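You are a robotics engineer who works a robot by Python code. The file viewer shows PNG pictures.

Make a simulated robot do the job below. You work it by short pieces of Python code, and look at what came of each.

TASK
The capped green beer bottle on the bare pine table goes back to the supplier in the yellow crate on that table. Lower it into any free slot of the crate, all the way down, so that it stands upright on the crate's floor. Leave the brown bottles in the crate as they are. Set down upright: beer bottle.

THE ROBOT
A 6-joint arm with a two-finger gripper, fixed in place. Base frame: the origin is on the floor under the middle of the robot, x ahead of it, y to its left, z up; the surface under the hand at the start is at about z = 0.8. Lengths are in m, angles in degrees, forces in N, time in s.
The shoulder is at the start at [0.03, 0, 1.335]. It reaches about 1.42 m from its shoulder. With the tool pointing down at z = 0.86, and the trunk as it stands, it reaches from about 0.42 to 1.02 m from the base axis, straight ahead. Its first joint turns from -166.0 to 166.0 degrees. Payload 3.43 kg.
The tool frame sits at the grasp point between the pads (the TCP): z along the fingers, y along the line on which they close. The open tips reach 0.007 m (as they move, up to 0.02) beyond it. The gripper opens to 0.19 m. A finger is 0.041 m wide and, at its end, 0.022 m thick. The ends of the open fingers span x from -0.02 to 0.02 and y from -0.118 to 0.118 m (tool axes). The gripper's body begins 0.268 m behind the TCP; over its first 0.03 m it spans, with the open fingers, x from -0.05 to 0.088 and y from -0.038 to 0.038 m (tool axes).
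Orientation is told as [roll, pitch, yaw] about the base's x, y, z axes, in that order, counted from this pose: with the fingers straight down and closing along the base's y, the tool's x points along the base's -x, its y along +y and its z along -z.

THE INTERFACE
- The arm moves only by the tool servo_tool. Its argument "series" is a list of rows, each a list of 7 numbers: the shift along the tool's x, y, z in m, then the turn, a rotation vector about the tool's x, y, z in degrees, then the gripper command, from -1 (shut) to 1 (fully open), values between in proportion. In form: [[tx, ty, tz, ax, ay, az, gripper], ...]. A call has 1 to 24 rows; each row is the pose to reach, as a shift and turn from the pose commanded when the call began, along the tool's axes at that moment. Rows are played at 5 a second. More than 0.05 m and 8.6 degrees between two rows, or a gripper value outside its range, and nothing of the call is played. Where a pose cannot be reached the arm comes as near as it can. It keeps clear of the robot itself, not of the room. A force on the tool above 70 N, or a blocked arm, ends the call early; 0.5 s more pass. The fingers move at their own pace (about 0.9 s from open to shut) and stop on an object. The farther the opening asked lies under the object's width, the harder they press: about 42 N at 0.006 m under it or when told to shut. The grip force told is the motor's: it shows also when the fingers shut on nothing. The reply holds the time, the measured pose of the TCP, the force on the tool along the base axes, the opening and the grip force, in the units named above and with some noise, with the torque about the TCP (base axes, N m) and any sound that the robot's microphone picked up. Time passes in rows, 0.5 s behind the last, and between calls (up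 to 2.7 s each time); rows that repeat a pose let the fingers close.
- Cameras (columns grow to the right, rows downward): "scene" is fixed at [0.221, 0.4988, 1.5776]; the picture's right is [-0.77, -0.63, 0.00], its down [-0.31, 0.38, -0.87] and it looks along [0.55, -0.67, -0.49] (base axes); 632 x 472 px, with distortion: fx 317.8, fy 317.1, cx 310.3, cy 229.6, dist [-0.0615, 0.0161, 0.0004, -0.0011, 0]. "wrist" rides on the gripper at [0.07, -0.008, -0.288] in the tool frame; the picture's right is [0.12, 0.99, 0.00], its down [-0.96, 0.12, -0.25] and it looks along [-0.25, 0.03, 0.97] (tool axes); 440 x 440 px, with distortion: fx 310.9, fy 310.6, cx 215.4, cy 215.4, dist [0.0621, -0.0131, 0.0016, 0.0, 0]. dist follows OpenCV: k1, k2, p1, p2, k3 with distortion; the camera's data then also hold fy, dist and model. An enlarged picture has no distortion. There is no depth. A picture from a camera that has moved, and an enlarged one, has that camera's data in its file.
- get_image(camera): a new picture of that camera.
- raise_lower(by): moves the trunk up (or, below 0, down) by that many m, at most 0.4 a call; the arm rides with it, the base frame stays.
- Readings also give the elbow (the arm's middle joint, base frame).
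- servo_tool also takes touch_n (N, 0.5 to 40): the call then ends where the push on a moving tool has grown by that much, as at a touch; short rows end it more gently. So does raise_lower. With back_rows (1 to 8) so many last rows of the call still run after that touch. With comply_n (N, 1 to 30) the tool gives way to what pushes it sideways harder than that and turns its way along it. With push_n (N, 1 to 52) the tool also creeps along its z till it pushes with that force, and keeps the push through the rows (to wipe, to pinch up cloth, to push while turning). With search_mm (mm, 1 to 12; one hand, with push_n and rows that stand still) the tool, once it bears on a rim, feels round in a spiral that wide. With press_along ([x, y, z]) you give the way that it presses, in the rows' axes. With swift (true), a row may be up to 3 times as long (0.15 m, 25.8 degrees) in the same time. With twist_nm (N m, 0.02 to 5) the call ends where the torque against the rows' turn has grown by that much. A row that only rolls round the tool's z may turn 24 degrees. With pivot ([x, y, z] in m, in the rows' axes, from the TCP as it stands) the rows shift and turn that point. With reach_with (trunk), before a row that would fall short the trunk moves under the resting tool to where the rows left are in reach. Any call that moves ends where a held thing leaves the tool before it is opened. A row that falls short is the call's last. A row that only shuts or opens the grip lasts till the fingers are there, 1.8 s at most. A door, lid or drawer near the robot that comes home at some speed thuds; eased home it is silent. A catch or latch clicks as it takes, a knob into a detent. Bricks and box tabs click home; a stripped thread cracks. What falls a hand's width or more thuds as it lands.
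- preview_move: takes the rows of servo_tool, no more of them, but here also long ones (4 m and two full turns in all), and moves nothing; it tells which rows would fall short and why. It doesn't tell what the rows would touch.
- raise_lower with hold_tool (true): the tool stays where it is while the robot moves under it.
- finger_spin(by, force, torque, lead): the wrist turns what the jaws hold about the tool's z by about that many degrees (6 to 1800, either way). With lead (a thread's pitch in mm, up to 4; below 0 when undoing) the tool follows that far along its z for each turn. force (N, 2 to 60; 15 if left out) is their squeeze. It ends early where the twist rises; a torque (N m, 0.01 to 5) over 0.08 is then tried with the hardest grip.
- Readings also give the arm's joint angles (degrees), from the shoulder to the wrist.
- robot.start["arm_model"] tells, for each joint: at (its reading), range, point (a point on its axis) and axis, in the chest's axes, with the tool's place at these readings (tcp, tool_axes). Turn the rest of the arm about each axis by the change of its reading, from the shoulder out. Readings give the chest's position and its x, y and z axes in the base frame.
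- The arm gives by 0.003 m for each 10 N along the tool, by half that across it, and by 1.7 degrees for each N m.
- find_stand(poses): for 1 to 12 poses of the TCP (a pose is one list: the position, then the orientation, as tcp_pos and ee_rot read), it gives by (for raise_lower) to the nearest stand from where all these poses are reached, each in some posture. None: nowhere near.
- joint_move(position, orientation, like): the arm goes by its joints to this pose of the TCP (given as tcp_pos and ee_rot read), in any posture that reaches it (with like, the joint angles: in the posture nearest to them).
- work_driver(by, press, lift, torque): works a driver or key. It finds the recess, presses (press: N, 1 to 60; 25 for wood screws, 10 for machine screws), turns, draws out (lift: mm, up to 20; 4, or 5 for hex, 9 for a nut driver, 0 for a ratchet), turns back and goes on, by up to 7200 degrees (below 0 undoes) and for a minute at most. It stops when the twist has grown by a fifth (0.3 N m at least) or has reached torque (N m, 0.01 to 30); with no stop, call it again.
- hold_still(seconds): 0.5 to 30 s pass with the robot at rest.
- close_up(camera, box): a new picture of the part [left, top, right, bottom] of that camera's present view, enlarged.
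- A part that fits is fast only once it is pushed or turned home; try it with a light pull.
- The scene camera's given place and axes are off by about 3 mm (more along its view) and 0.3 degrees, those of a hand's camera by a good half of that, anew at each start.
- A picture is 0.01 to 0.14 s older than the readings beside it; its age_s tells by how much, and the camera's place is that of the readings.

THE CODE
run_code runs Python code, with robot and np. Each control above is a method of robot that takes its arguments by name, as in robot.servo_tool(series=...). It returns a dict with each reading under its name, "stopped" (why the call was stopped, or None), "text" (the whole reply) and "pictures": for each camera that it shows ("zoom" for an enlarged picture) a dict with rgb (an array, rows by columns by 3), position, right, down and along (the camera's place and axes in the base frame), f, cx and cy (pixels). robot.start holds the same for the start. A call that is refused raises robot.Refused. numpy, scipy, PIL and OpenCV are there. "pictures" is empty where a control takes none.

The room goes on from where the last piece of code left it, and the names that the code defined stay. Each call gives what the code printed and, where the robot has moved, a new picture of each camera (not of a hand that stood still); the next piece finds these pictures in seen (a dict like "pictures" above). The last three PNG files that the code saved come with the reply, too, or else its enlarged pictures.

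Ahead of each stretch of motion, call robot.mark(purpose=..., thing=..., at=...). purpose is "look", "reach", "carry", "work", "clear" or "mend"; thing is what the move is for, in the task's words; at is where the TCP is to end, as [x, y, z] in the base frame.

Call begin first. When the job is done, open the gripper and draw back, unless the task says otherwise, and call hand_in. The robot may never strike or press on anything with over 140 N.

Request:
begin()

```text
The code runs in /workdir/runs/start0.
time_s: 0.0
tcp_pos: [0.3955, -0.4386, 1.1244]
ee_rot: [0.0, -0.1, 0.0]
wrist_force: [1.1, 0.3, -0.1]
moment: [-0.01, 0.01, -0.02]
grip_width: 0.1898
finger_force: 0.0
joint angles: [50.2, 22.7, 0.0, 117.5, 0.0, 39.8, -50.2]
elbow: [0.1993, -0.2009, 1.8433]
trunk travel left (down, up): [-0.312, 0.128]
chest position: [0.0006, 0.0002, 1.3319]
chest axes: [[1.0, -0.0001, -0.0005], [0.0001, 1.0, 0.0001], [0.0005, -0.0001, 1.0]]
at 0 s; pictures: scene, wrist
```

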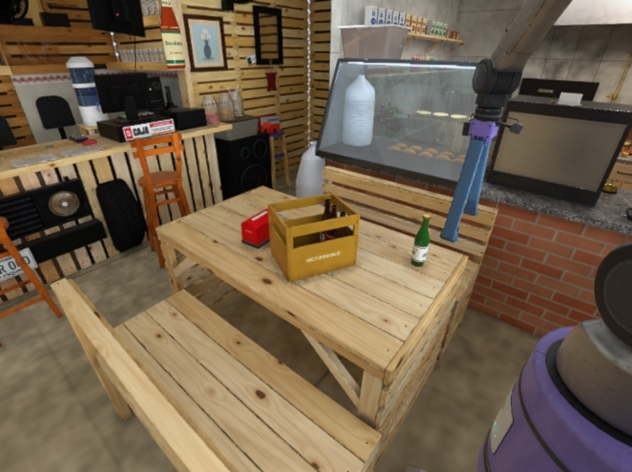

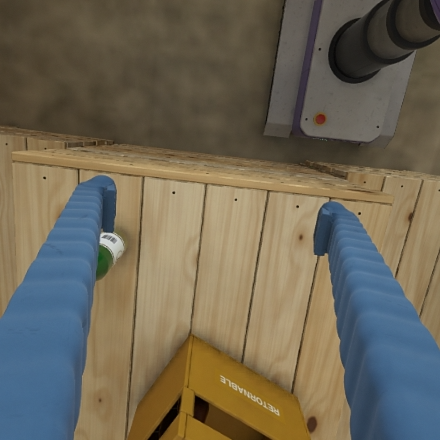

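```python
import json
s=robot.start
for k,v in s.items():
    if k!='pictures': print(k, v)
for c,p in s['pictures'].items():
    print(c,{k:v for k,v in p.items() if k!='rgb'})
z1=robot.close_up(camera='scene',box=[250,180,370,290])
z2=robot.close_up(camera='scene',box=[385,200,465,280])
z3=robot.close_up(camera='scene',box=[140,160,500,430])
for z in (z1,z2,z3):
    print({k:v for k,v in z['pictures']['zoom'].items() if k!='rgb'}, z['pictures']['zoom']['rgb'].shape)
```

```text
stopped None
text time_s: 0.0
tcp_pos: [0.3955, -0.4386, 1.1244]
ee_rot: [0.0, -0.1, 0.0]
wrist_force: [1.1, 0.3, -0.1]
moment: [-0.01, 0.01, -0.02]
grip_width: 0.1898
finger_force: 0.0
joint angles: [50.2, 22.7, 0.0, 117.5, 0.0, 39.8, -50.2]
elbow: [0.1993, -0.2009, 1.8433]
trunk travel left (down, up): [-0.312, 0.128]
chest position: [0.0006, 0.0002, 1.3319]
chest axes: [[1.0, -0.0001, -0.0005], [0.0001, 1.0, 0.0001], [0.0005, -0.0001, 1.0]]
time_s 0.0
tcp_pos [0.3955, -0.4386, 1.1244]
ee_rot [0.0, -0.1, 0.0]
wrist_force [1.1, 0.3, -0.1]
moment [-0.01, 0.01, -0.02]
grip_width 0.1898
finger_force 0.0
joint angles [50.2, 22.7, 0.0, 117.5, 0.0, 39.8, -50.2]
elbow [0.1993, -0.2009, 1.8433]
trunk travel left (down, up) [-0.312, 0.128]
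chest position [0.0006, 0.0002, 1.3319]
chest axes [[1.0, -0.0001, -0.0005], [0.0001, 1.0, 0.0001], [0.0005, -0.0001, 1.0]]
arm_model {'at': [50.16, 22.66, 0.0, 117.53, 0.0, 39.8, -50.16], 'range': [[-164.0, 164.0], [-84.0, 118.0], [0.0, 0.0], [2.0, 147.0], [-164.0, 164.0], [-115.0, 115.0], [-172.0, 172.0]], 'point': [[0.0294, 0.0001, -0.1765], [0.0293, 0.0001, 0.0015], [0.0715, -0.0505, 0.1593], [0.1964, -0.2004, 0.5103], [0.275, -0.2946, 0.4334], [0.395, -0.4383, 0.2088], [0.3951, -0.4383, 0.1388]], 'axis': [[0.0005, -0.0001, -1.0], [0.7678, 0.6406, 0.0003], [0.0, 0.0, 0.0], [0.7678, 0.6406, 0.0003], [0.4105, -0.4916, -0.768], [0.7678, 0.6407, 0.0003], [0.0005, -0.0001, -1.0]], 'slides': [False, False, False, False, False, False, False], 'tcp': [0.3952, -0.4384, -0.2062], 'tool_axes': [[-1.0, 0.0, -0.0005], [0.0, 1.0, -0.0001], [0.0005, -0.0001, -1.0]]}
scene {'position': array([0.221 , 0.4988, 1.5776]), 'right': array([-0.7744, -0.6327,  0.    ]), 'down': array([-0.313 ,  0.383 , -0.8691]), 'along': array([ 0.5499, -0.673 , -0.4946]), 'f': 317.8, 'cx': 310.3, 'cy': 229.6, 'fy': 317.1, 'dist': array([-0.0615,  0.0161,  0.0004, -0.0011,  0.    ]), 'model': 'radial', 'age_s': 0.063}
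wrist {'position': array([ 0.3272, -0.4471,  1.414 ]), 'right': array([-0.1185,  0.9929,  0.0012]), 'down': array([0.9621, 0.1146, 0.2472]), 'along': array([ 0.2454,  0.0304, -0.9689]), 'f': 310.9, 'cx': 215.4, 'cy': 215.4, 'fy': 310.6, 'dist': array([ 0.0621, -0.0131,  0.0016,  0.    ,  0.    ]), 'model': 'radial', 'age_s': 0.018}
{'position': array([0.221 , 0.4988, 1.5776]), 'right': array([-0.7744, -0.6327,  0.    ]), 'down': array([-0.313 ,  0.383 , -0.8691]), 'along': array([ 0.5499, -0.673 , -0.4946]), 'f': 1355.5, 'cx': 317.0, 'cy': 212.8, 'age_s': 0.063} (472, 632, 3)
{'position': array([0.221 , 0.4988, 1.5776]), 'right': array([-0.7744, -0.6327,  0.    ]), 'down': array([-0.313 ,  0.383 , -0.8691]), 'along': array([ 0.5499, -0.673 , -0.4946]), 'f': 1842.8, 'cx': -358.0, 'cy': 174.7, 'age_s': 0.063} (472, 632, 3)
{'position': array([0.221 , 0.4988, 1.5776]), 'right': array([-0.7744, -0.6327,  0.    ]), 'down': array([-0.313 ,  0.383 , -0.8691]), 'along': array([ 0.5499, -0.673 , -0.4946]), 'f': 534.6, 'cx': 297.6, 'cy': 120.3, 'age_s': 0.063} (472, 632, 3)
at 0 s; pictures: 002_zoom.png, 003_zoom.png, 004_zoom.png
```

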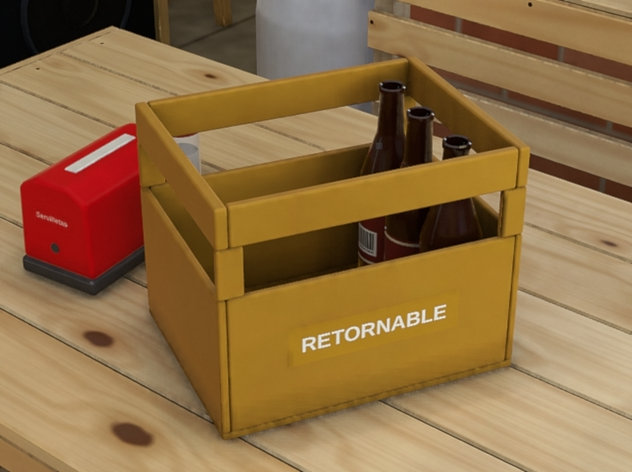

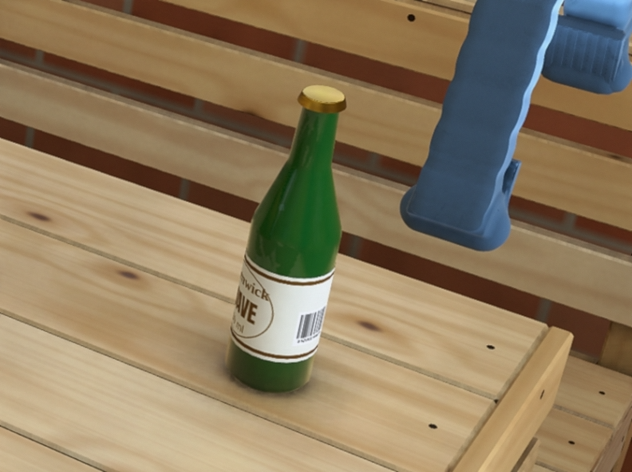

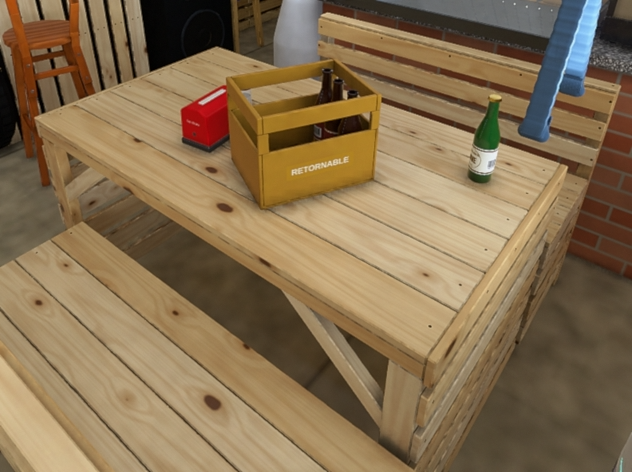

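```python
w1=robot.close_up(camera='wrist',box=[110,300,330,440])
w2=robot.close_up(camera='wrist',box=[60,200,170,310])
w3=robot.close_up(camera='wrist',box=[0,0,440,440])
for z in (w1,w2,w3):
    print({k:v for k,v in z['pictures']['zoom'].items() if k!='rgb'}, z['pictures']['zoom']['rgb'].shape)
```

```text
{'position': array([ 0.3272, -0.4471,  1.414 ]), 'right': array([-0.1185,  0.9929,  0.0012]), 'down': array([0.9621, 0.1146, 0.2472]), 'along': array([ 0.2454,  0.0304, -0.9689]), 'f': 629.6, 'cx': 210.8, 'cy': -6.2, 'age_s': 0.018} (440, 440, 3)
{'position': array([ 0.3272, -0.4471,  1.414 ]), 'right': array([-0.1185,  0.9929,  0.0012]), 'down': array([0.9621, 0.1146, 0.2472]), 'along': array([ 0.2454,  0.0304, -0.9689]), 'f': 1251.7, 'cx': 618.9, 'cy': 61.9, 'age_s': 0.018} (440, 440, 3)
{'position': array([ 0.3272, -0.4471,  1.414 ]), 'right': array([-0.1185,  0.9929,  0.0012]), 'down': array([0.9621, 0.1146, 0.2472]), 'along': array([ 0.2454,  0.0304, -0.9689]), 'f': 318.9, 'cx': 215.5, 'cy': 216.2, 'age_s': 0.018} (440, 440, 3)
at 0 s; pictures: 005_zoom.png, 006_zoom.png, 007_zoom.png
```

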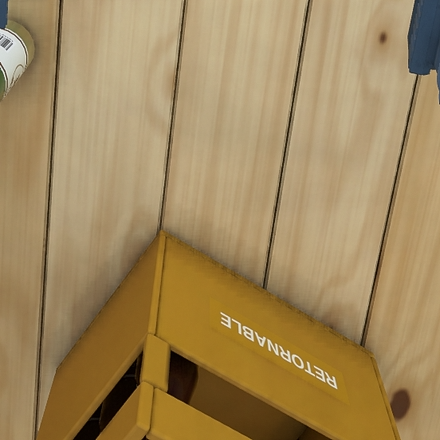

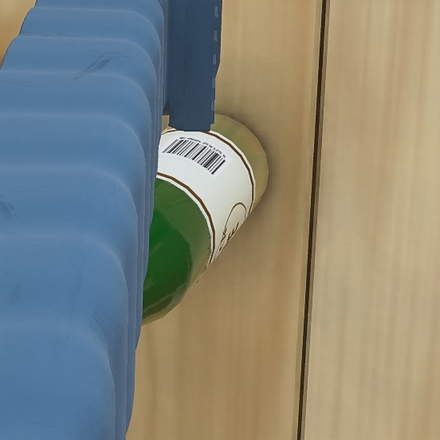

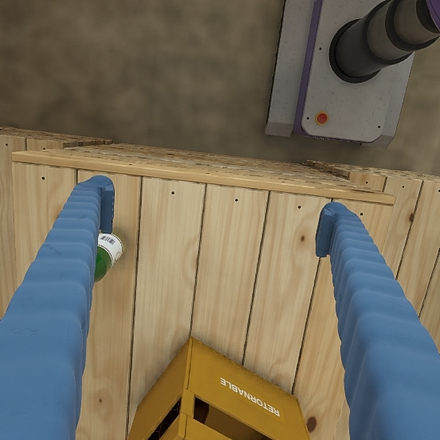

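```python
import cv2
from PIL import Image
def P(z): return z['pictures']['zoom']
def ray(p,u,v):
    if 'dist' in p:
        K=np.array([[p['f'],0,p['cx']],[0,p['fy'],p['cy']],[0,0,1.]])
        x,y=cv2.undistortPoints(np.array([[[u,v]]],float),K,np.array(p['dist']))[0,0]
    else:
        x=(u-p['cx'])/p['f'];y=(v-p['cy'])/p['f']
    d=x*np.array(p['right'])+y*np.array(p['down'])+np.array(p['along'])
    return np.array(p['position'],float),d/np.linalg.norm(d)
def tri(*rs):
    A=np.zeros((3,3));b=np.zeros(3)
    for o,d in rs:
        M=np.eye(3)-np.outer(d,d);A+=M;b+=M@o
    X=np.linalg.solve(A,b)
    return X.round(4),[round(float(np.linalg.norm(np.cross(X-o,d))),4) for o,d in rs]
def onz(p,u,v,z):
    o,d=ray(p,u,v);return (o+d*(z-o[2])/d[2]).round(4)
def proj(p,X):
    X=np.atleast_2d(X)-p['position']
    c=np.stack([X@p['right'],X@p['down'],X@p['along']],1)
    if 'dist' in p:
        K=np.array([[p['f'],0,p['cx']],[0,p['fy'],p['cy']],[0,0,1.]])
        return cv2.projectPoints(c,np.zeros(3),np.zeros(3),K,np.array(p['dist']))[0][:,0]
    return np.stack([p['cx']+p['f']*c[:,0]/c[:,2],p['cy']+p['f']*c[:,1]/c[:,2]],1)
print('corner R',tri(ray(P(z1),511,365),ray(P(w1),162,231)))
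print('corner L',tri(ray(P(z1),226,438),ray(P(w1),372,353)))
print('knot',tri(ray(P(z1),132,434),ray(P(w1),400,404)))
print('barcode',tri(ray(P(z2),311,324),ray(P(w2),194,155)))
for zt in (0.79,0.8):
    print(zt,'bottle base',onz(P(z2),269,368,zt), onz(P(w2),210,172,zt))
    print(onz(P(z1),511,365,zt),onz(P(z1),226,438,zt),onz(P(z1),150,311,zt))
```

```text
corner R (array([ 0.7553, -0.4494,  0.8003]), [0.0034, 0.0034])
corner L (array([ 0.8892, -0.1891,  0.8032]), [0.0014, 0.0014])
knot (array([ 0.9602, -0.1414,  0.8013]), [0.0013, 0.0013])
barcode (array([ 0.5365, -0.6235,  0.8508]), [0.0022, 0.0022])
0.79 bottle base [ 0.562  -0.6415  0.79  ] [ 0.57  -0.634  0.79 ]
[ 0.7582 -0.4595  0.79  ] [ 0.8988 -0.1999  0.79  ] [ 1.1005 -0.3026  0.79  ]
0.8 bottle base [ 0.5576 -0.627   0.8   ] [ 0.5661 -0.631   0.8   ]
[ 0.7514 -0.4474  0.8   ] [ 0.8902 -0.1911  0.8   ] [ 1.0893 -0.2924  0.8   ]
at 0 s; pictures: none, as the robot has not moved
```

```python
from scipy.optimize import least_squares
def onvert(p,u,v,xy):
    o,d=ray(p,u,v)
    t=((np.array(xy)-o[:2])@d[:2])/(d[:2]@d[:2])
    X=o+t*d
    return X.round(4), round(float(np.linalg.norm(X[:2]-xy)),4)
b=np.array([0.5576,-0.627])
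for n,(u,v) in dict(captop=(323,94),capL=(298,99),capR=(347,105),neckL=(302,113),neckR=(337,118),neck2L=(290,155),neck2R=(333,165),shL=(253,218),shR=(342,232),labL=(244,256),labR=(335,270),botL=(228,358),botR=(312,372)).items():
    print(n,onvert(P(z2),u,v,b))
# crate fit
def corners(q):
    x,y,a,L,W,H=q
    e1=np.array([np.cos(a),np.sin(a),0]);e2=np.array([np.sin(a),-np.cos(a),0])
    O=np.array([x,y,0.8]);Z=np.array([0,0,H])
    return dict(R0=O,L0=O+L*e1,BL0=O+L*e1+W*e2,BR0=O+W*e2,R1=O+Z,L1=O+L*e1+Z,BL1=O+L*e1+W*e2+Z,BR1=O+W*e2+Z)
obs=[(P(z1),'R0',511,365),(P(z1),'L0',226,438),(P(z1),'BL0',150,311),(P(z1),'R1',530,147),(P(z1),'L1',219,210),(P(z1),'BL1',135,103),(P(z1),'BR1',412,56),(P(w1),'R0',162,231),(P(w1),'L0',372,353)]
def res(q):
    c=corners(q);return np.concatenate([proj(p,c[n])[0]-[u,v] for p,n,u,v in obs])
r=least_squares(res,[0.755,-0.449,1.09,0.29,0.22,0.25]);print(r.x,np.degrees(r.x[2]),r.fun.round(1))
for k,v in corners(r.x).items():print(k,v.round(4))
q0=r.x
z4=robot.close_up(camera='scene',box=[410,208,446,240])
z5=robot.close_up(camera='scene',box=[265,188,365,258])
```

```text
captop (array([ 0.559 , -0.6266,  1.0213]), 0.0015)
capL (array([ 0.5731, -0.6221,  1.0148]), 0.0162)
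capR (array([ 0.5437, -0.631 ,  1.0164]), 0.0145)
neckL (array([ 0.5691, -0.6234,  1.0051]), 0.012)
neckR (array([ 0.5479, -0.6298,  1.0058]), 0.0101)
neck2L (array([ 0.5713, -0.6227,  0.9725]), 0.0143)
neck2R (array([ 0.5444, -0.6308,  0.9708]), 0.0137)
shL (array([ 0.5862, -0.6177,  0.9195]), 0.03)
shR (array([ 0.5303, -0.6345,  0.9218]), 0.0283)
labL (array([ 0.5872, -0.6173,  0.8882]), 0.0312)
labR (array([ 0.5294, -0.6347,  0.8913]), 0.0292)
botL (array([ 0.585 , -0.6181,  0.8014]), 0.0288)
botR (array([ 0.5298, -0.6346,  0.805 ]), 0.0289)
[ 0.75495479 -0.45019364  1.09389325  0.292728    0.22526952  0.23468479] 62.6754665437686 [-1.6 -2.7 -0.1  0.9  0.7 -0.6 -2.  -0.5 -2.7  1.3  0.6  0.2  0.6 -1.3
 -0.2 -3.8 -1.6 -3.5]
R0 [ 0.755  -0.4502  0.8   ]
L0 [ 0.8893 -0.1901  0.8   ]
BL0 [ 1.0895 -0.2935  0.8   ]
BR0 [ 0.9551 -0.5536  0.8   ]
R1 [ 0.755  -0.4502  1.0347]
L1 [ 0.8893 -0.1901  1.0347]
BL1 [ 1.0895 -0.2935  1.0347]
BR1 [ 0.9551 -0.5536  1.0347]
at 0 s; pictures: 008_zoom.png, 009_zoom.png
```

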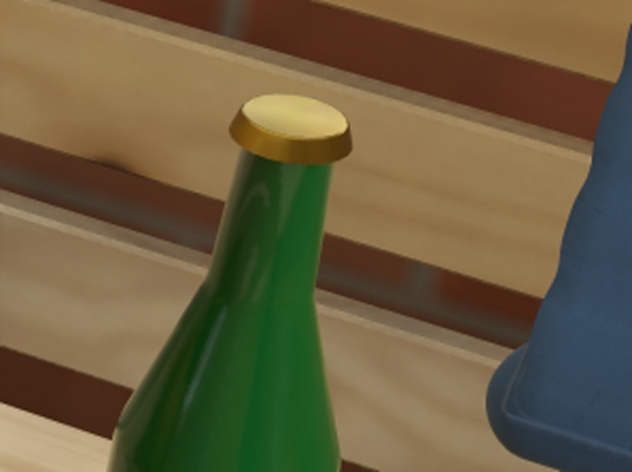

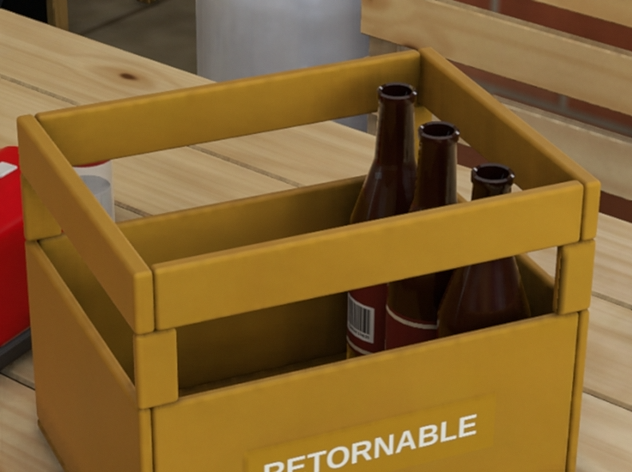

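```python
z6=robot.close_up(camera='scene',box=[420,100,540,250])
z7=robot.close_up(camera='scene',box=[430,185,490,245])
w4=robot.close_up(camera='wrist',box=[290,185,370,265])
print(robot.find_stand(poses=[[0.56,-0.63,1.07,0,0,0],[0.56,-0.63,0.99,0,0,0],[0.6,-0.6,1.27,0,0,0],[0.938,-0.341,1.28,0,0,0],[0.938,-0.341,0.99,0,0,0]])['text'])
for n,(u,v) in dict(a=(392,86),b=(421,113),c=(457,142)).items():
    X=onz(P(z1),u,v,1.025);a=q0[2]
    d=X[:2]-q0[:2];print(n,X,d@[np.cos(a),np.sin(a)],d@[np.sin(a),-np.cos(a)])
```

```text
by: None
a [ 0.9381 -0.4957  1.025 ] 0.04364035096514223 0.1835987937682286
b [ 0.88   -0.4633  1.025 ] 0.04575554013436724 0.11710897518840092
c [ 0.8192 -0.4341  1.025 ] 0.04378840183994208 0.04968931657957525
at 0 s; pictures: scene, wrist, 010_zoom.png, 011_zoom.png, 012_zoom.png
```

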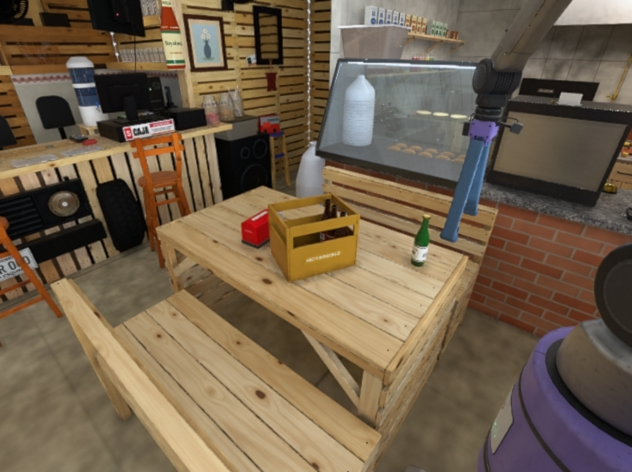

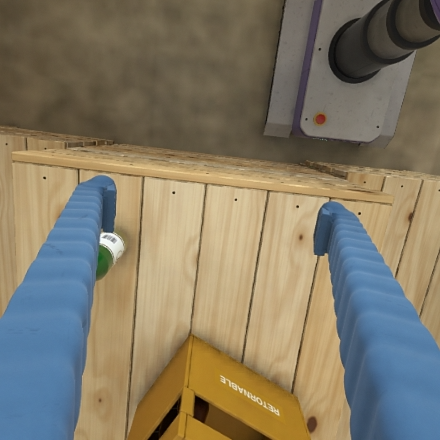

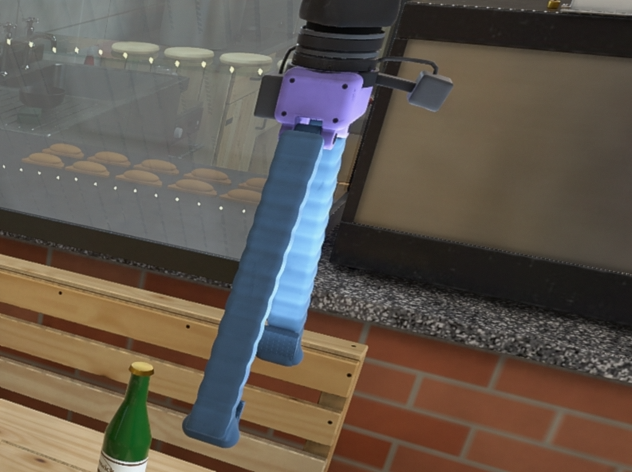

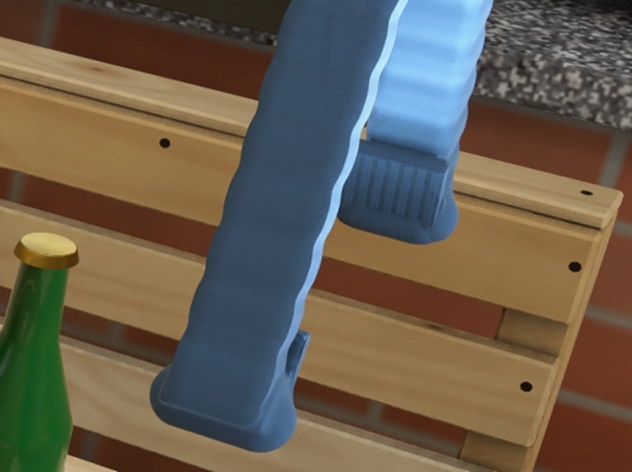

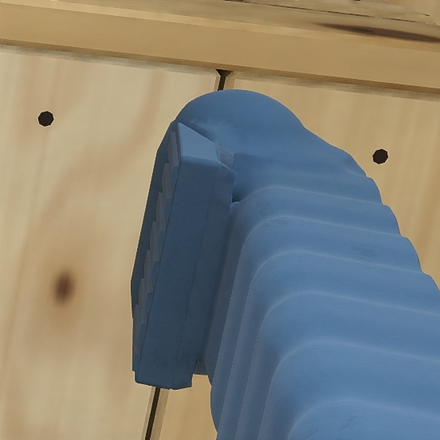

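```python
a=q0[2];e1=np.array([np.cos(a),np.sin(a)]);e2=np.array([np.sin(a),-np.cos(a)])
C=q0[:2]+e1*q0[3]/2+e2*q0[4]/2
pitch=0.068
for i in range(1,4):
    for j in range(3):
        S=C+e1*(i-1.5)*pitch+e2*(j-1)*pitch
        out=[]
        for zz in (1.0,1.15,1.22,1.25,1.28):
            out.append(robot.find_stand(poses=[[S[0],S[1],zz,0,0,0]])['by'])
        al=robot.find_stand(poses=[[S[0],S[1],1.26,0,0,0],[S[0],S[1],0.99,0,0,0],[0.56,-0.63,0.98,0,0,0]])['by']
        print(i,j,S.round(3),round(float(np.linalg.norm(S-[0.03,0])),3),out,al)
```

```text
1 0 [ 0.846 -0.371] 0.896 [0.0, 0.1, 0.1, 0.1, 0.1] 0.1
1 1 [ 0.907 -0.402] 0.964 [None, None, None, None, None] None
1 2 [ 0.967 -0.433] 1.032 [None, None, None, None, None] None
2 0 [ 0.877 -0.31 ] 0.902 [0.0, 0.1, 0.1, 0.1, 0.1] 0.1
2 1 [ 0.938 -0.342] 0.97 [None, None, None, None, None] None
2 2 [ 0.998 -0.373] 1.038 [None, None, None, None, None] None
3 0 [ 0.909 -0.25 ] 0.913 [0.0, 0.1, 0.1, 0.1, 0.1] 0.1
3 1 [ 0.969 -0.281] 0.98 [None, None, None, None, None] None
3 2 [ 1.029 -0.312] 1.047 [None, None, None, None, None] None
at 0 s; pictures: scene, wrist
```

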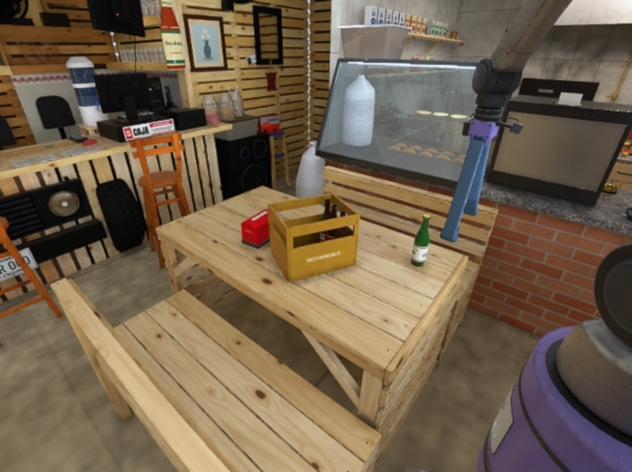

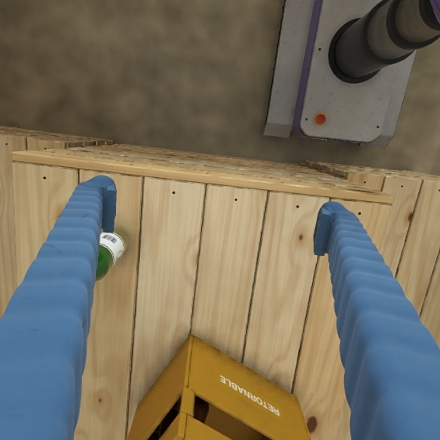

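```python
from scipy.spatial.transform import Rotation as Rot
R0=np.diag([-1.,1,-1])
def Rof(rpy): return Rot.from_euler('xyz',rpy,degrees=True).as_matrix()@R0
cmd=dict(p=np.array(s['tcp_pos']),R=Rof([0,0,0]),g=1.0)
def gof(w): return float(np.clip(w/0.19*2-1,-1,1))
def mkrows(poses):
    rows=[]
    for p,R,g in poses:
        t=cmd['R'].T@(np.array(p)-cmd['p'])
        rv=Rot.from_matrix(cmd['R'].T@R).as_rotvec(degrees=True)
        rows.append([*map(float,t),*map(float,rv),float(g)])
    return rows
def ease(n):
    t=np.arange(1,n+1)/n
    return 0.5-0.5*np.cos(np.pi*t)
def line(p,R,g,n):
    rv=Rot.from_matrix(cmd['R'].T@R).as_rotvec()
    return [(cmd['p']+(np.array(p)-cmd['p'])*u,cmd['R']@Rot.from_rotvec(rv*u).as_matrix(),cmd['g']+(g-cmd['g'])*u) for u in ease(n)]
def play(poses,**kw):
    r=robot.servo_tool(series=mkrows(poses),**kw)
    if r['stopped'] is None:
        cmd.update(p=np.array(poses[-1][0]),R=poses[-1][1],g=poses[-1][2])
    else:
        cmd.update(p=np.array(r['tcp_pos']),R=Rof(r['ee_rot']),g=poses[-1][2])
    print(r['text']);print('stopped',r['stopped'])
    return r
yaw=np.degrees(q0[2])-90
Rg=Rof([0,0,yaw])
tgt=[0.56,-0.629,1.07]
ps=line(tgt,Rg,gof(0.08),11)
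print(robot.preview_move(series=mkrows(ps))['text'])
robot.mark(purpose='reach',thing='green beer bottle',at=[0.56,-0.629,0.992])
r1=play(ps)
```

```text
every row is in reach
time_s: 3.5
tcp_pos: [0.5608, -0.6297, 1.0726]
ee_rot: [0.0, -0.1, -27.2]
wrist_force: [0.3, 0.8, 1.1]
moment: [-0.02, -0.01, -0.02]
grip_width: 0.0786
finger_force: 0.1
joint angles: [49.9, 46.1, 0.0, 78.6, 0.1, 55.2, -22.8]
elbow: [0.3151, -0.3399, 1.697]
joints allow a turn about the tool's z of: [190.0, -150.0]
trunk travel left (down, up): [-0.312, 0.128]
chest position: [0.0007, 0.0002, 1.3319]
chest axes: [[1.0, -0.0001, -0.0006], [0.0001, 1.0, 0.0], [0.0006, 0.0, 1.0]]
stopped None
at 4 s; pictures: scene, wrist
```

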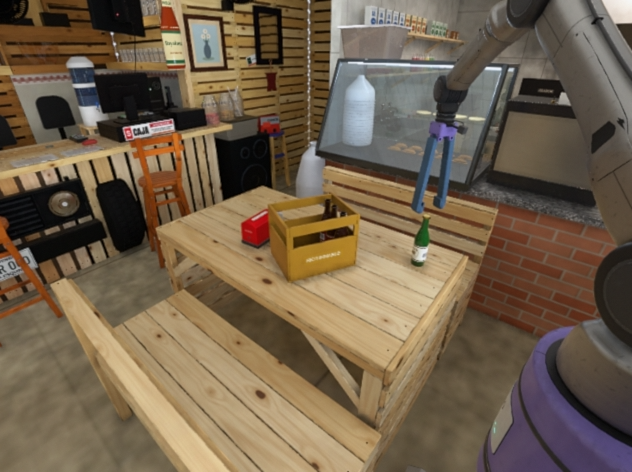

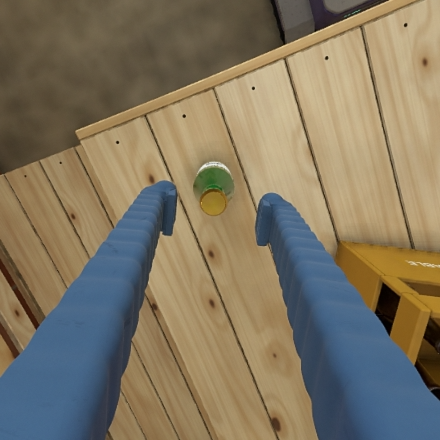

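```python
w5=robot.close_up(camera='wrist',box=[150,140,290,280])
z8=robot.close_up(camera='scene',box=[395,180,465,235])
w6=robot.close_up(camera='wrist',box=[310,225,440,400])
for z in (w5,z8,w6):
    print({k:v for k,v in P(z).items() if k!='rgb'})
```

```text
{'position': array([ 0.4932, -0.6052,  1.3618]), 'right': array([ 3.475e-01,  9.377e-01, -5.000e-04]), 'down': array([ 0.9081, -0.3363,  0.2496]), 'along': array([ 0.234 , -0.0872, -0.9684]), 'f': 979.2, 'cx': 205.6, 'cy': 237.0, 'age_s': 0.027}
{'position': array([0.221 , 0.4988, 1.5776]), 'right': array([-0.7744, -0.6327,  0.    ]), 'down': array([-0.313 ,  0.383 , -0.8691]), 'along': array([ 0.5499, -0.673 , -0.4946]), 'f': 2675.2, 'cx': -705.0, 'cy': 425.9, 'age_s': 0.072}
{'position': array([ 0.4932, -0.6052,  1.3618]), 'right': array([ 3.475e-01,  9.377e-01, -5.000e-04]), 'down': array([ 0.9081, -0.3363,  0.2496]), 'along': array([ 0.234 , -0.0872, -0.9684]), 'f': 800.8, 'cx': -127.6, 'cy': -23.5, 'age_s': 0.027}
at 4 s; pictures: 073_zoom.png, 074_zoom.png, 075_zoom.png
```

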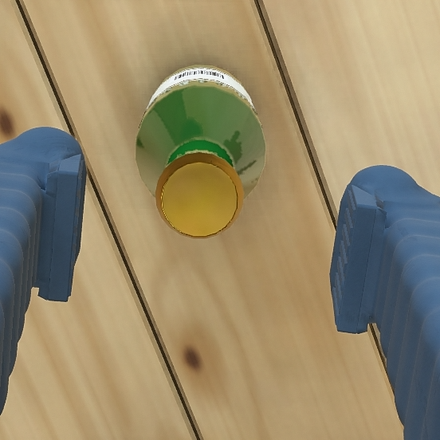

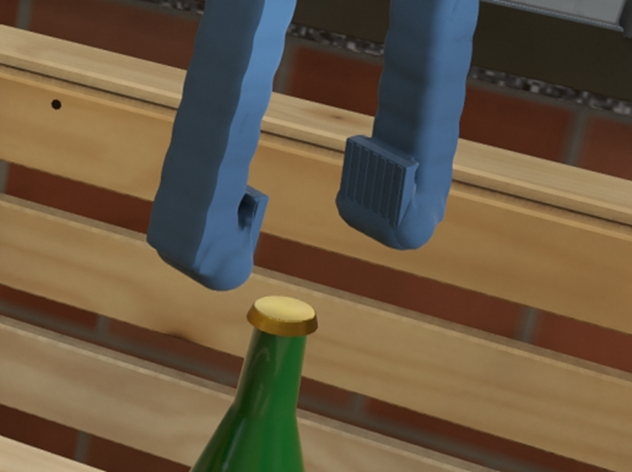

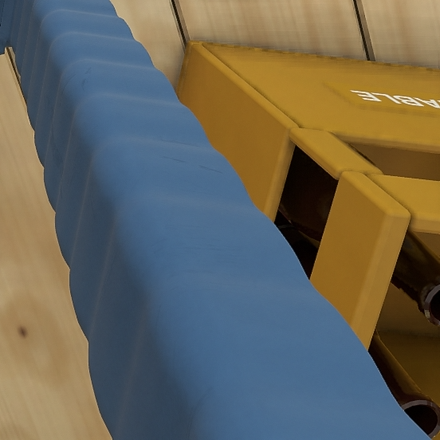

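```python
print('cap',tri(ray(P(w5),199.5,199.5),ray(P(z8),284,309)))
print(onz(P(w5),199.5,199.5,1.021))
T=np.array(r1['tcp_pos']);Rm=Rof(r1['ee_rot'])
# far pad (tool -y), left in the wrist picture
for n,sc,wr in [('top,+X side',(346,139),(69,299)),('top,-X side',(409,168),(81,154))]:
    X,e=tri(ray(P(w5),*wr),ray(P(z8),*sc));print(n,X,e,(Rm.T@(X-T)).round(4))
X,e=tri(ray(P(w5),357,186),ray(P(z8),268,197));print('near pad top -X',X,e,(Rm.T@(X-T)).round(4))
def onplane(p,u,v,X0,n):
    o,d=ray(p,u,v);return o+d*((X0-o)@n)/(d@n)
for uv in [(346,139),(409,168),(340,192),(399,223),(410,249)]:
    X=onplane(P(z8),*uv,T-Rm[:,1]*0.0393,Rm[:,1]);print(uv,(Rm.T@(X-T)).round(4))
print(proj(P(w5),T),proj(P(z8),T))
print('cap dia',np.linalg.norm(onz(P(w5),155,195,1.015)-onz(P(w5),244,195,1.015)),'body',np.linalg.norm(onz(P(w5),136,148,0.915)-onz(P(w5),266,148,0.915)))
print('R0',onz(P(w6),190,41,0.8),tri(ray(P(w6),190,41),ray(P(w1),162,231)),'R1',tri(ray(P(w6),409,216),ray(P(z1),530,147)))
```

```text
cap (array([ 0.5617, -0.6335,  1.0179]), [0.0008, 0.0008])
[ 0.5619 -0.6331  1.021 ]
top,+X side [ 0.562  -0.6739  1.0887] [0.0008, 0.0008] [-0.0213 -0.0388 -0.0161]
top,-X side [ 0.525  -0.6537  1.0912] [0.001, 0.001] [ 0.0208 -0.0377 -0.0186]
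near pad top -X [ 0.5609 -0.5841  1.0911] [0.0014, 0.0014] [ 0.0207  0.0406 -0.0185]
(346, 139) [-0.0207 -0.0393 -0.0159]
(409, 168) [ 0.0181 -0.0393 -0.0175]
(340, 192) [-0.0176 -0.0393  0.0093]
(399, 223) [ 0.0194 -0.0393  0.0088]
(410, 249) [ 0.0287 -0.0393  0.0177]
[[207.77498814 228.59704445]] [[303.38833924 202.96307322]]
cap dia 0.03211619529147254 body 0.05983184770671892
R0 [ 0.7568 -0.4526  0.8   ] (array([ 0.7597, -0.4506,  0.7974]), [0.0019, 0.0019]) R1 (array([ 0.7547, -0.4476,  1.0388]), [0.0041, 0.0041])
at 4 s; pictures: none, as the robot has not moved
```

```python
off=np.array([0.0006,-0.0005,0.002])
cmd['p']=cmd['p']+off
robot.mark(purpose='reach',thing='green beer bottle',at=[0.5615,-0.634,0.991])
G=np.array([0.5615,-0.634,0.991])
ps=line(G,Rg,gof(0.06),7)+[(G,Rg,-1.0)]
r2=play(ps)
w7=robot.close_up(camera='wrist',box=[160,150,280,270])
z9=robot.close_up(camera='scene',box=[385,200,465,275])
```

```text
time_s: 6.2
tcp_pos: [0.5599, -0.6336, 0.9912]
ee_rot: [0.2, 0.3, -27.3]
wrist_force: [0.6, 0.7, 0.0]
moment: [0.07, -0.04, 0.02]
grip_width: 0.0266
finger_force: 41.8
joint angles: [50.2, 51.3, 0.0, 79.6, 0.2, 49.3, -23.0]
elbow: [0.3351, -0.3626, 1.654]
joints allow a turn about the tool's z of: [190.0, -150.0]
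trunk travel left (down, up): [-0.312, 0.128]
chest position: [0.0006, -0.0009, 1.3336]
chest axes: [[1.0, -0.0001, -0.0011], [0.0001, 1.0, 0.0003], [0.0011, -0.0003, 1.0]]
stopped None
at 6 s; pictures: scene, wrist, 077_zoom.png, 078_zoom.png
```

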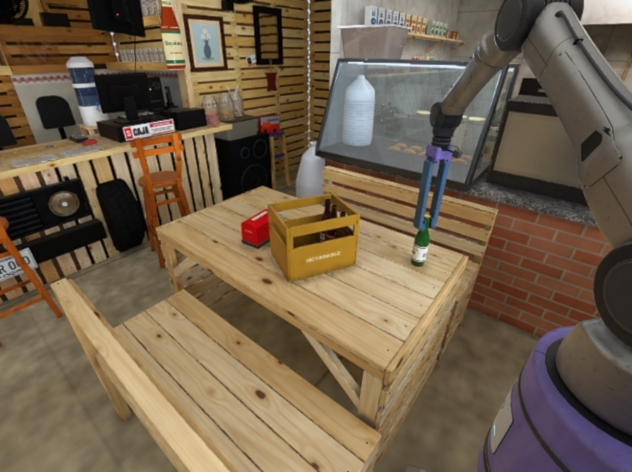

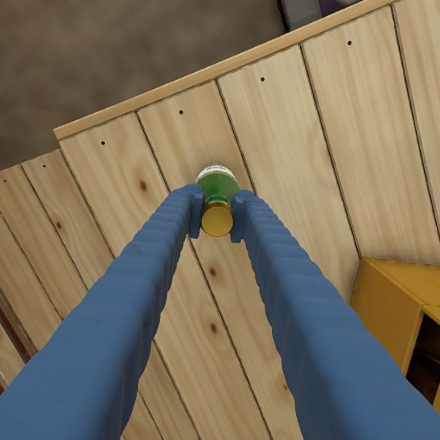

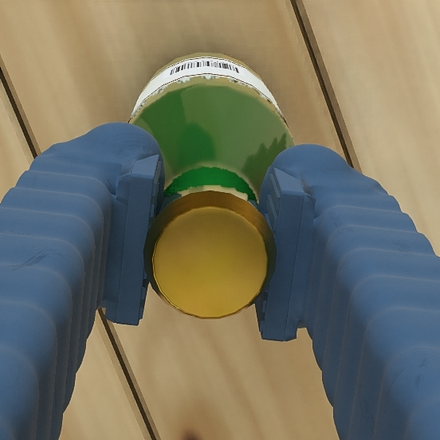

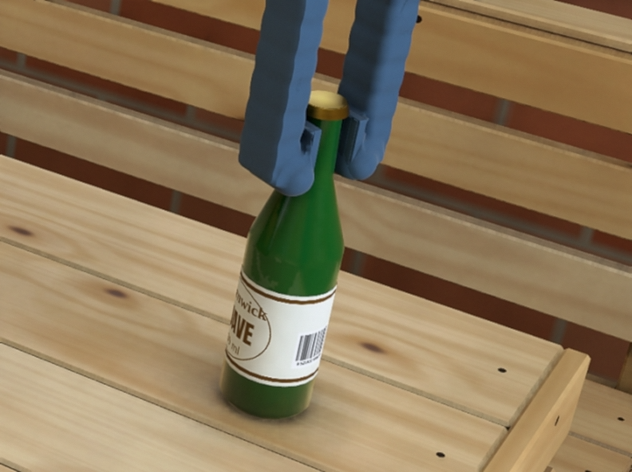

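```python
robot.mark(purpose='carry',thing='green beer bottle',at=[0.5615,-0.634,1.101])
r3=robot.raise_lower(by=0.11);print(r3['text'],r3['stopped'])
cmd['p']=cmd['p']+[0,0,0.11]
w8=robot.close_up(camera='wrist',box=[160,150,280,270])
z10=robot.close_up(camera='scene',box=[385,175,475,260])
S=C+e1*0.5*pitch-e2*pitch+np.array([0.002,-0.002])
def bez(pts,n):
    pts=np.array(pts,float);t=np.linspace(0,1,400)[:,None]
    c=(1-t)**3*pts[0]+3*(1-t)**2*t*pts[1]+3*(1-t)*t**2*pts[2]+t**3*pts[3]
    L=np.r_[0,np.cumsum(np.linalg.norm(np.diff(c,axis=0),axis=1))]
    return [np.array([np.interp(u*L[-1],L,c[:,k]) for k in range(3)]) for u in ease(n)]
A=np.array([S[0],S[1],1.26])
pts=bez([cmd['p'],cmd['p']+[0.02,0.03,0.17],[0.68,-0.47,1.28],A],18)
ps=[(p,Rg,-1.0) for p in pts]
for p in pts:
    d=p[:2]-q0[:2];print(p.round(3),round(d@e1,3),round(d@e2,3),round(p[2]-0.192-1.037,3))
print(robot.preview_move(series=mkrows(ps))['text'])
```

```text
time_s: 8.2
tcp_pos: [0.5594, -0.6325, 1.0992]
ee_rot: [0.0, 0.0, -27.2]
wrist_force: [-0.3, -0.3, -0.2]
moment: [0.0, -0.01, -0.02]
grip_width: 0.0
finger_force: 37.1
joint angles: [50.1, 51.2, 0.0, 80.1, 0.0, 48.8, -22.8]
elbow: [0.3333, -0.3633, 1.7697]
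trunk travel left (down, up): [-0.421, 0.019]
chest position: [0.0002, -0.0007, 1.4429]
chest axes: [[1.0, 0.0, -0.0006], [0.0, 1.0, 0.0001], [0.0006, -0.0001, 1.0]]
stopped: the held thing left the tool; the commanded pose is now the measured one the held thing left the tool; the commanded pose is now the measured one
[ 0.562 -0.633  1.105] -0.251 -0.087 -0.124
[ 0.564 -0.631  1.117] -0.248 -0.087 -0.112
[ 0.567 -0.626  1.135] -0.242 -0.086 -0.094
[ 0.573 -0.617  1.16 ] -0.232 -0.085 -0.069
[ 0.584 -0.603  1.187] -0.214 -0.082 -0.042
[ 0.601 -0.582  1.214] -0.188 -0.077 -0.015
[ 0.624 -0.554  1.236] -0.153 -0.069 0.007
[ 0.652 -0.523  1.251] -0.112 -0.059 0.022
[ 0.682 -0.49   1.261] -0.069 -0.046 0.032
[ 0.715 -0.457  1.266] -0.025 -0.033 0.037
[ 0.747 -0.426  1.267] 0.018 -0.018 0.038
[ 0.778 -0.398  1.267] 0.057 -0.004 0.038
[ 0.806 -0.373  1.266] 0.092 0.01 0.037
[ 0.831 -0.352  1.264] 0.123 0.023 0.035
[ 0.852 -0.335  1.263] 0.147 0.033 0.034
[ 0.867 -0.322  1.261] 0.165 0.041 0.032
[ 0.876 -0.315  1.26 ] 0.176 0.046 0.031
[ 0.879 -0.312  1.26 ] 0.18 0.047 0.031
every row is in reach
at 8 s; pictures: scene, wrist, 081_zoom.png, 082_zoom.png
```

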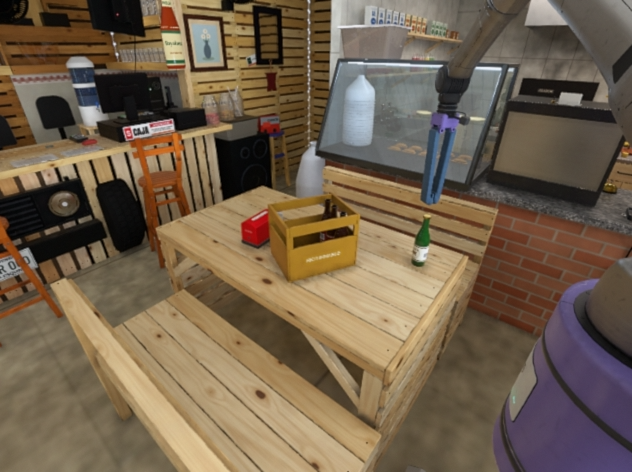

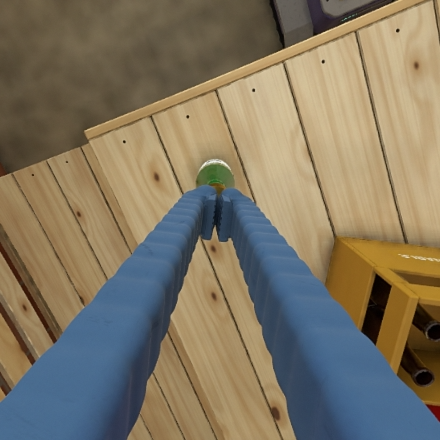

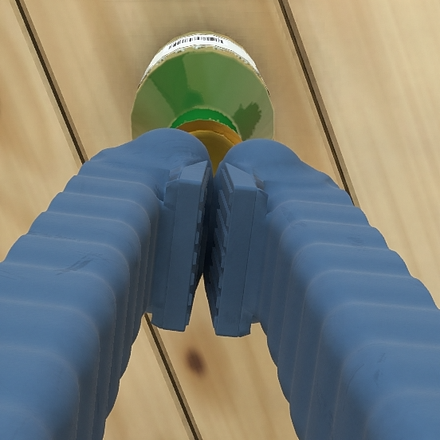

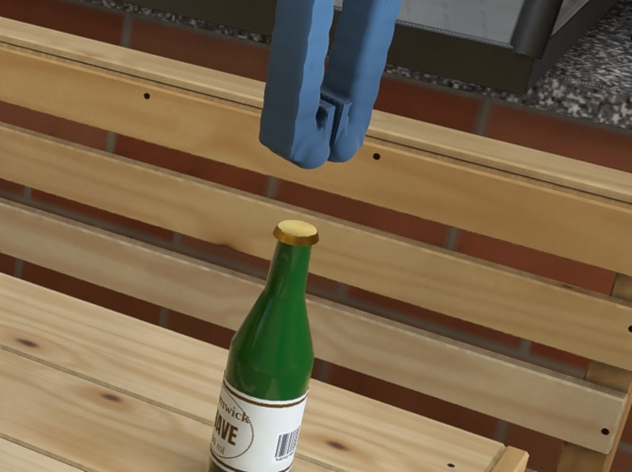

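```python
cmd.update(p=np.array(r3['tcp_pos']),R=Rof(r3['ee_rot']),g=-1.0)
print({k:v for k,v in r3.items() if k not in('pictures','text')})
z11=robot.close_up(camera='scene',box=[385,200,465,280])
A_=P(z2)['rgb'];B_=P(z11)['rgb']
im=np.concatenate([A_[60:420,200:380],B_[60:420,200:380],np.clip(np.abs(A_.astype(int)-B_)*3,0,255).astype(np.uint8)[60:420,200:380]],1)
Image.fromarray(im).resize((1350,900),Image.LANCZOS).save('cmp.png')
Image.fromarray(P(z9)['rgb'][60:260,220:420]).resize((900,900),Image.LANCZOS).save('grip.png')
z12=robot.close_up(camera='scene',box=[412,175,456,215])
Image.fromarray(P(z12)['rgb']).save('shut.png')
```

```text
{'stopped': 'the held thing left the tool; the commanded pose is now the measured one', 'time_s': 8.2, 'tcp_pos': [0.5594, -0.6325, 1.0992], 'ee_rot': [0.0, 0.0, -27.2], 'wrist_force': [-0.3, -0.3, -0.2], 'moment': [0.0, -0.01, -0.02], 'grip_width': 0.0, 'finger_force': 37.1, 'joint angles': [50.1, 51.2, 0.0, 80.1, 0.0, 48.8, -22.8], 'elbow': [0.3333, -0.3633, 1.7697], 'trunk travel left (down, up)': [-0.421, 0.019], 'chest position': [0.0002, -0.0007, 1.4429], 'chest axes': [[1.0, 0.0, -0.0006], [0.0, 1.0, 0.0001], [0.0006, -0.0001, 1.0]]}
at 8 s; pictures: cmp.png, grip.png, shut.png
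```

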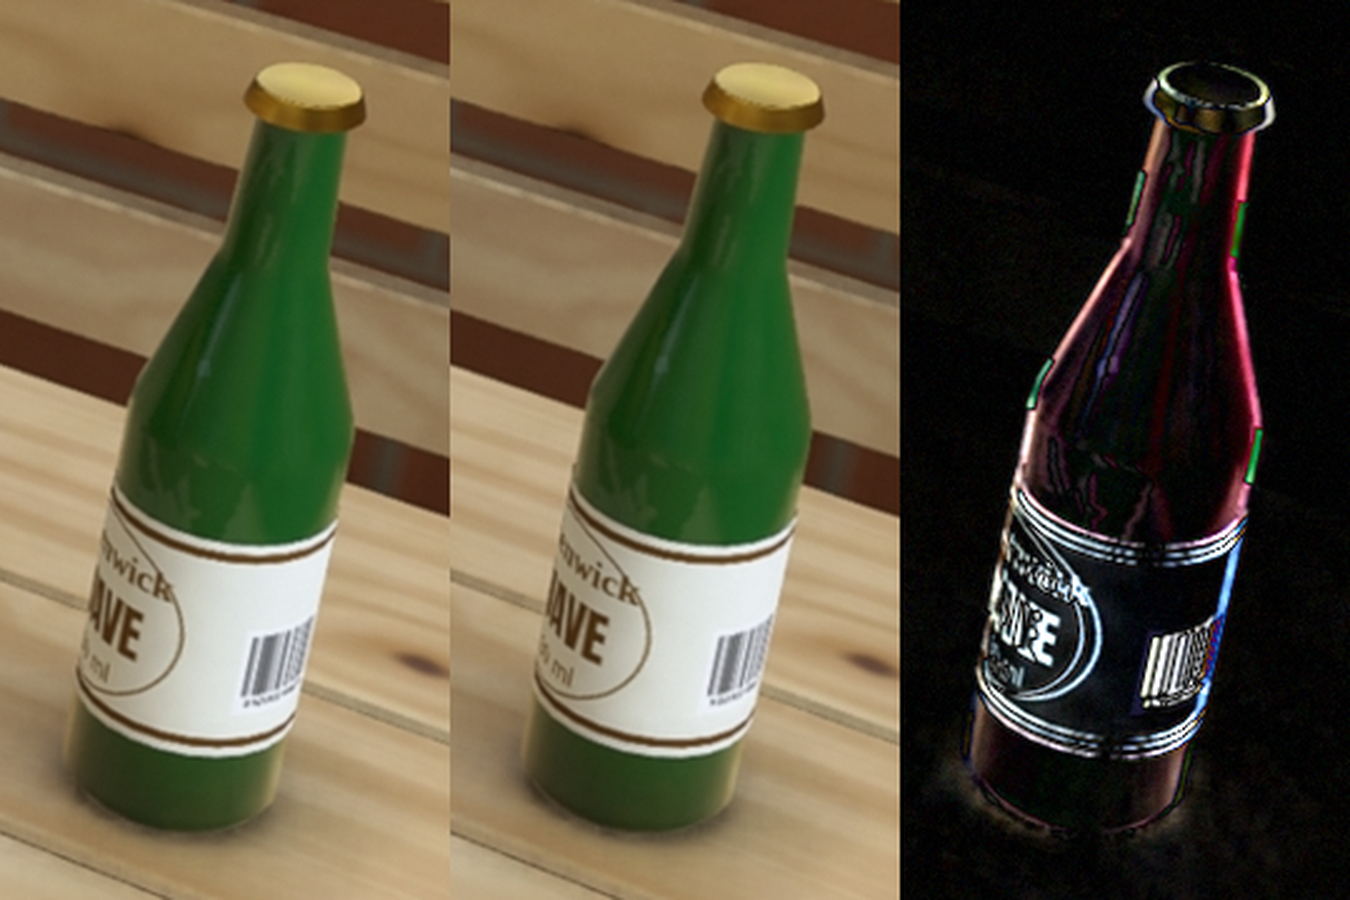

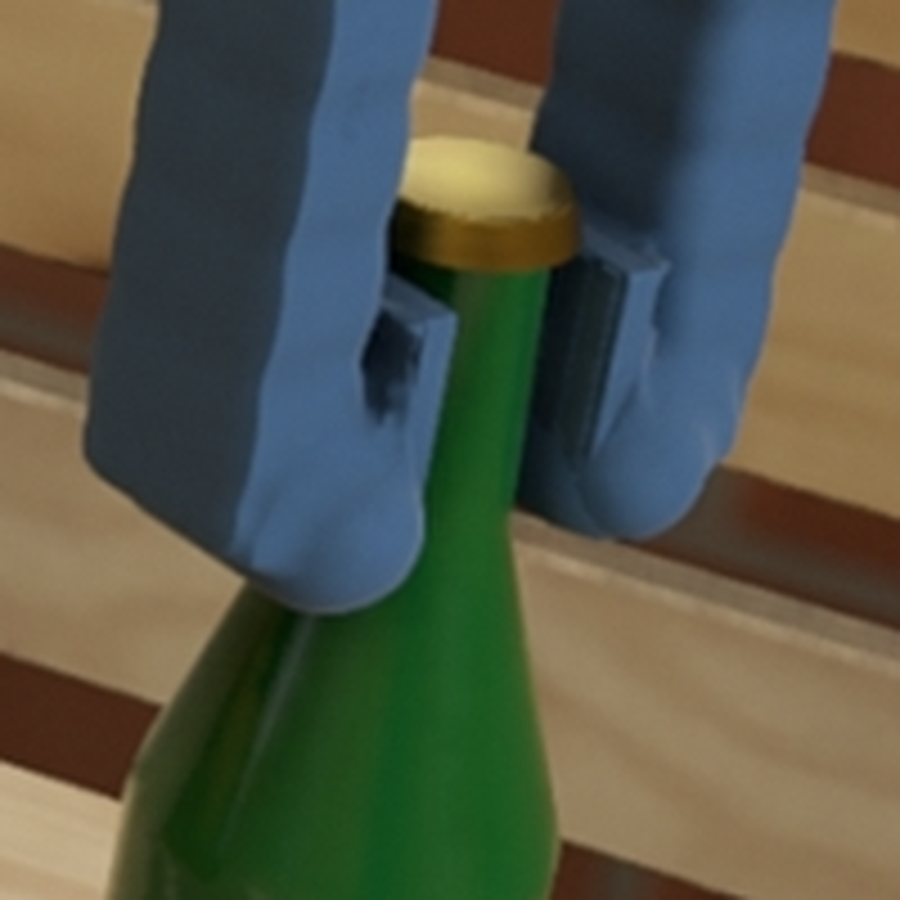

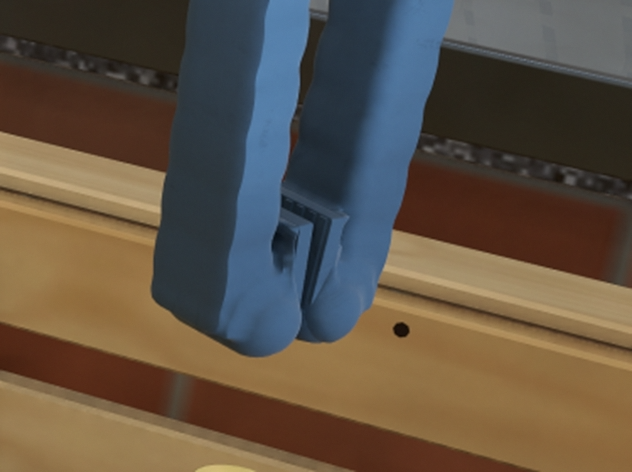

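```python
w9=robot.close_up(camera='wrist',box=[330,260,440,400])
z13=robot.close_up(camera='scene',box=[270,205,335,255])
def gam(im,g=0.5): return (255*(im/255.)**g).astype(np.uint8)
Image.fromarray(gam(P(w9)['rgb'])).resize((880,880),Image.LANCZOS).save('a.png')
Image.fromarray(gam(P(z13)['rgb'])).resize((1264,944),Image.LANCZOS).save('b.png')
```

```text
at 8 s; pictures: a.png, b.png
```

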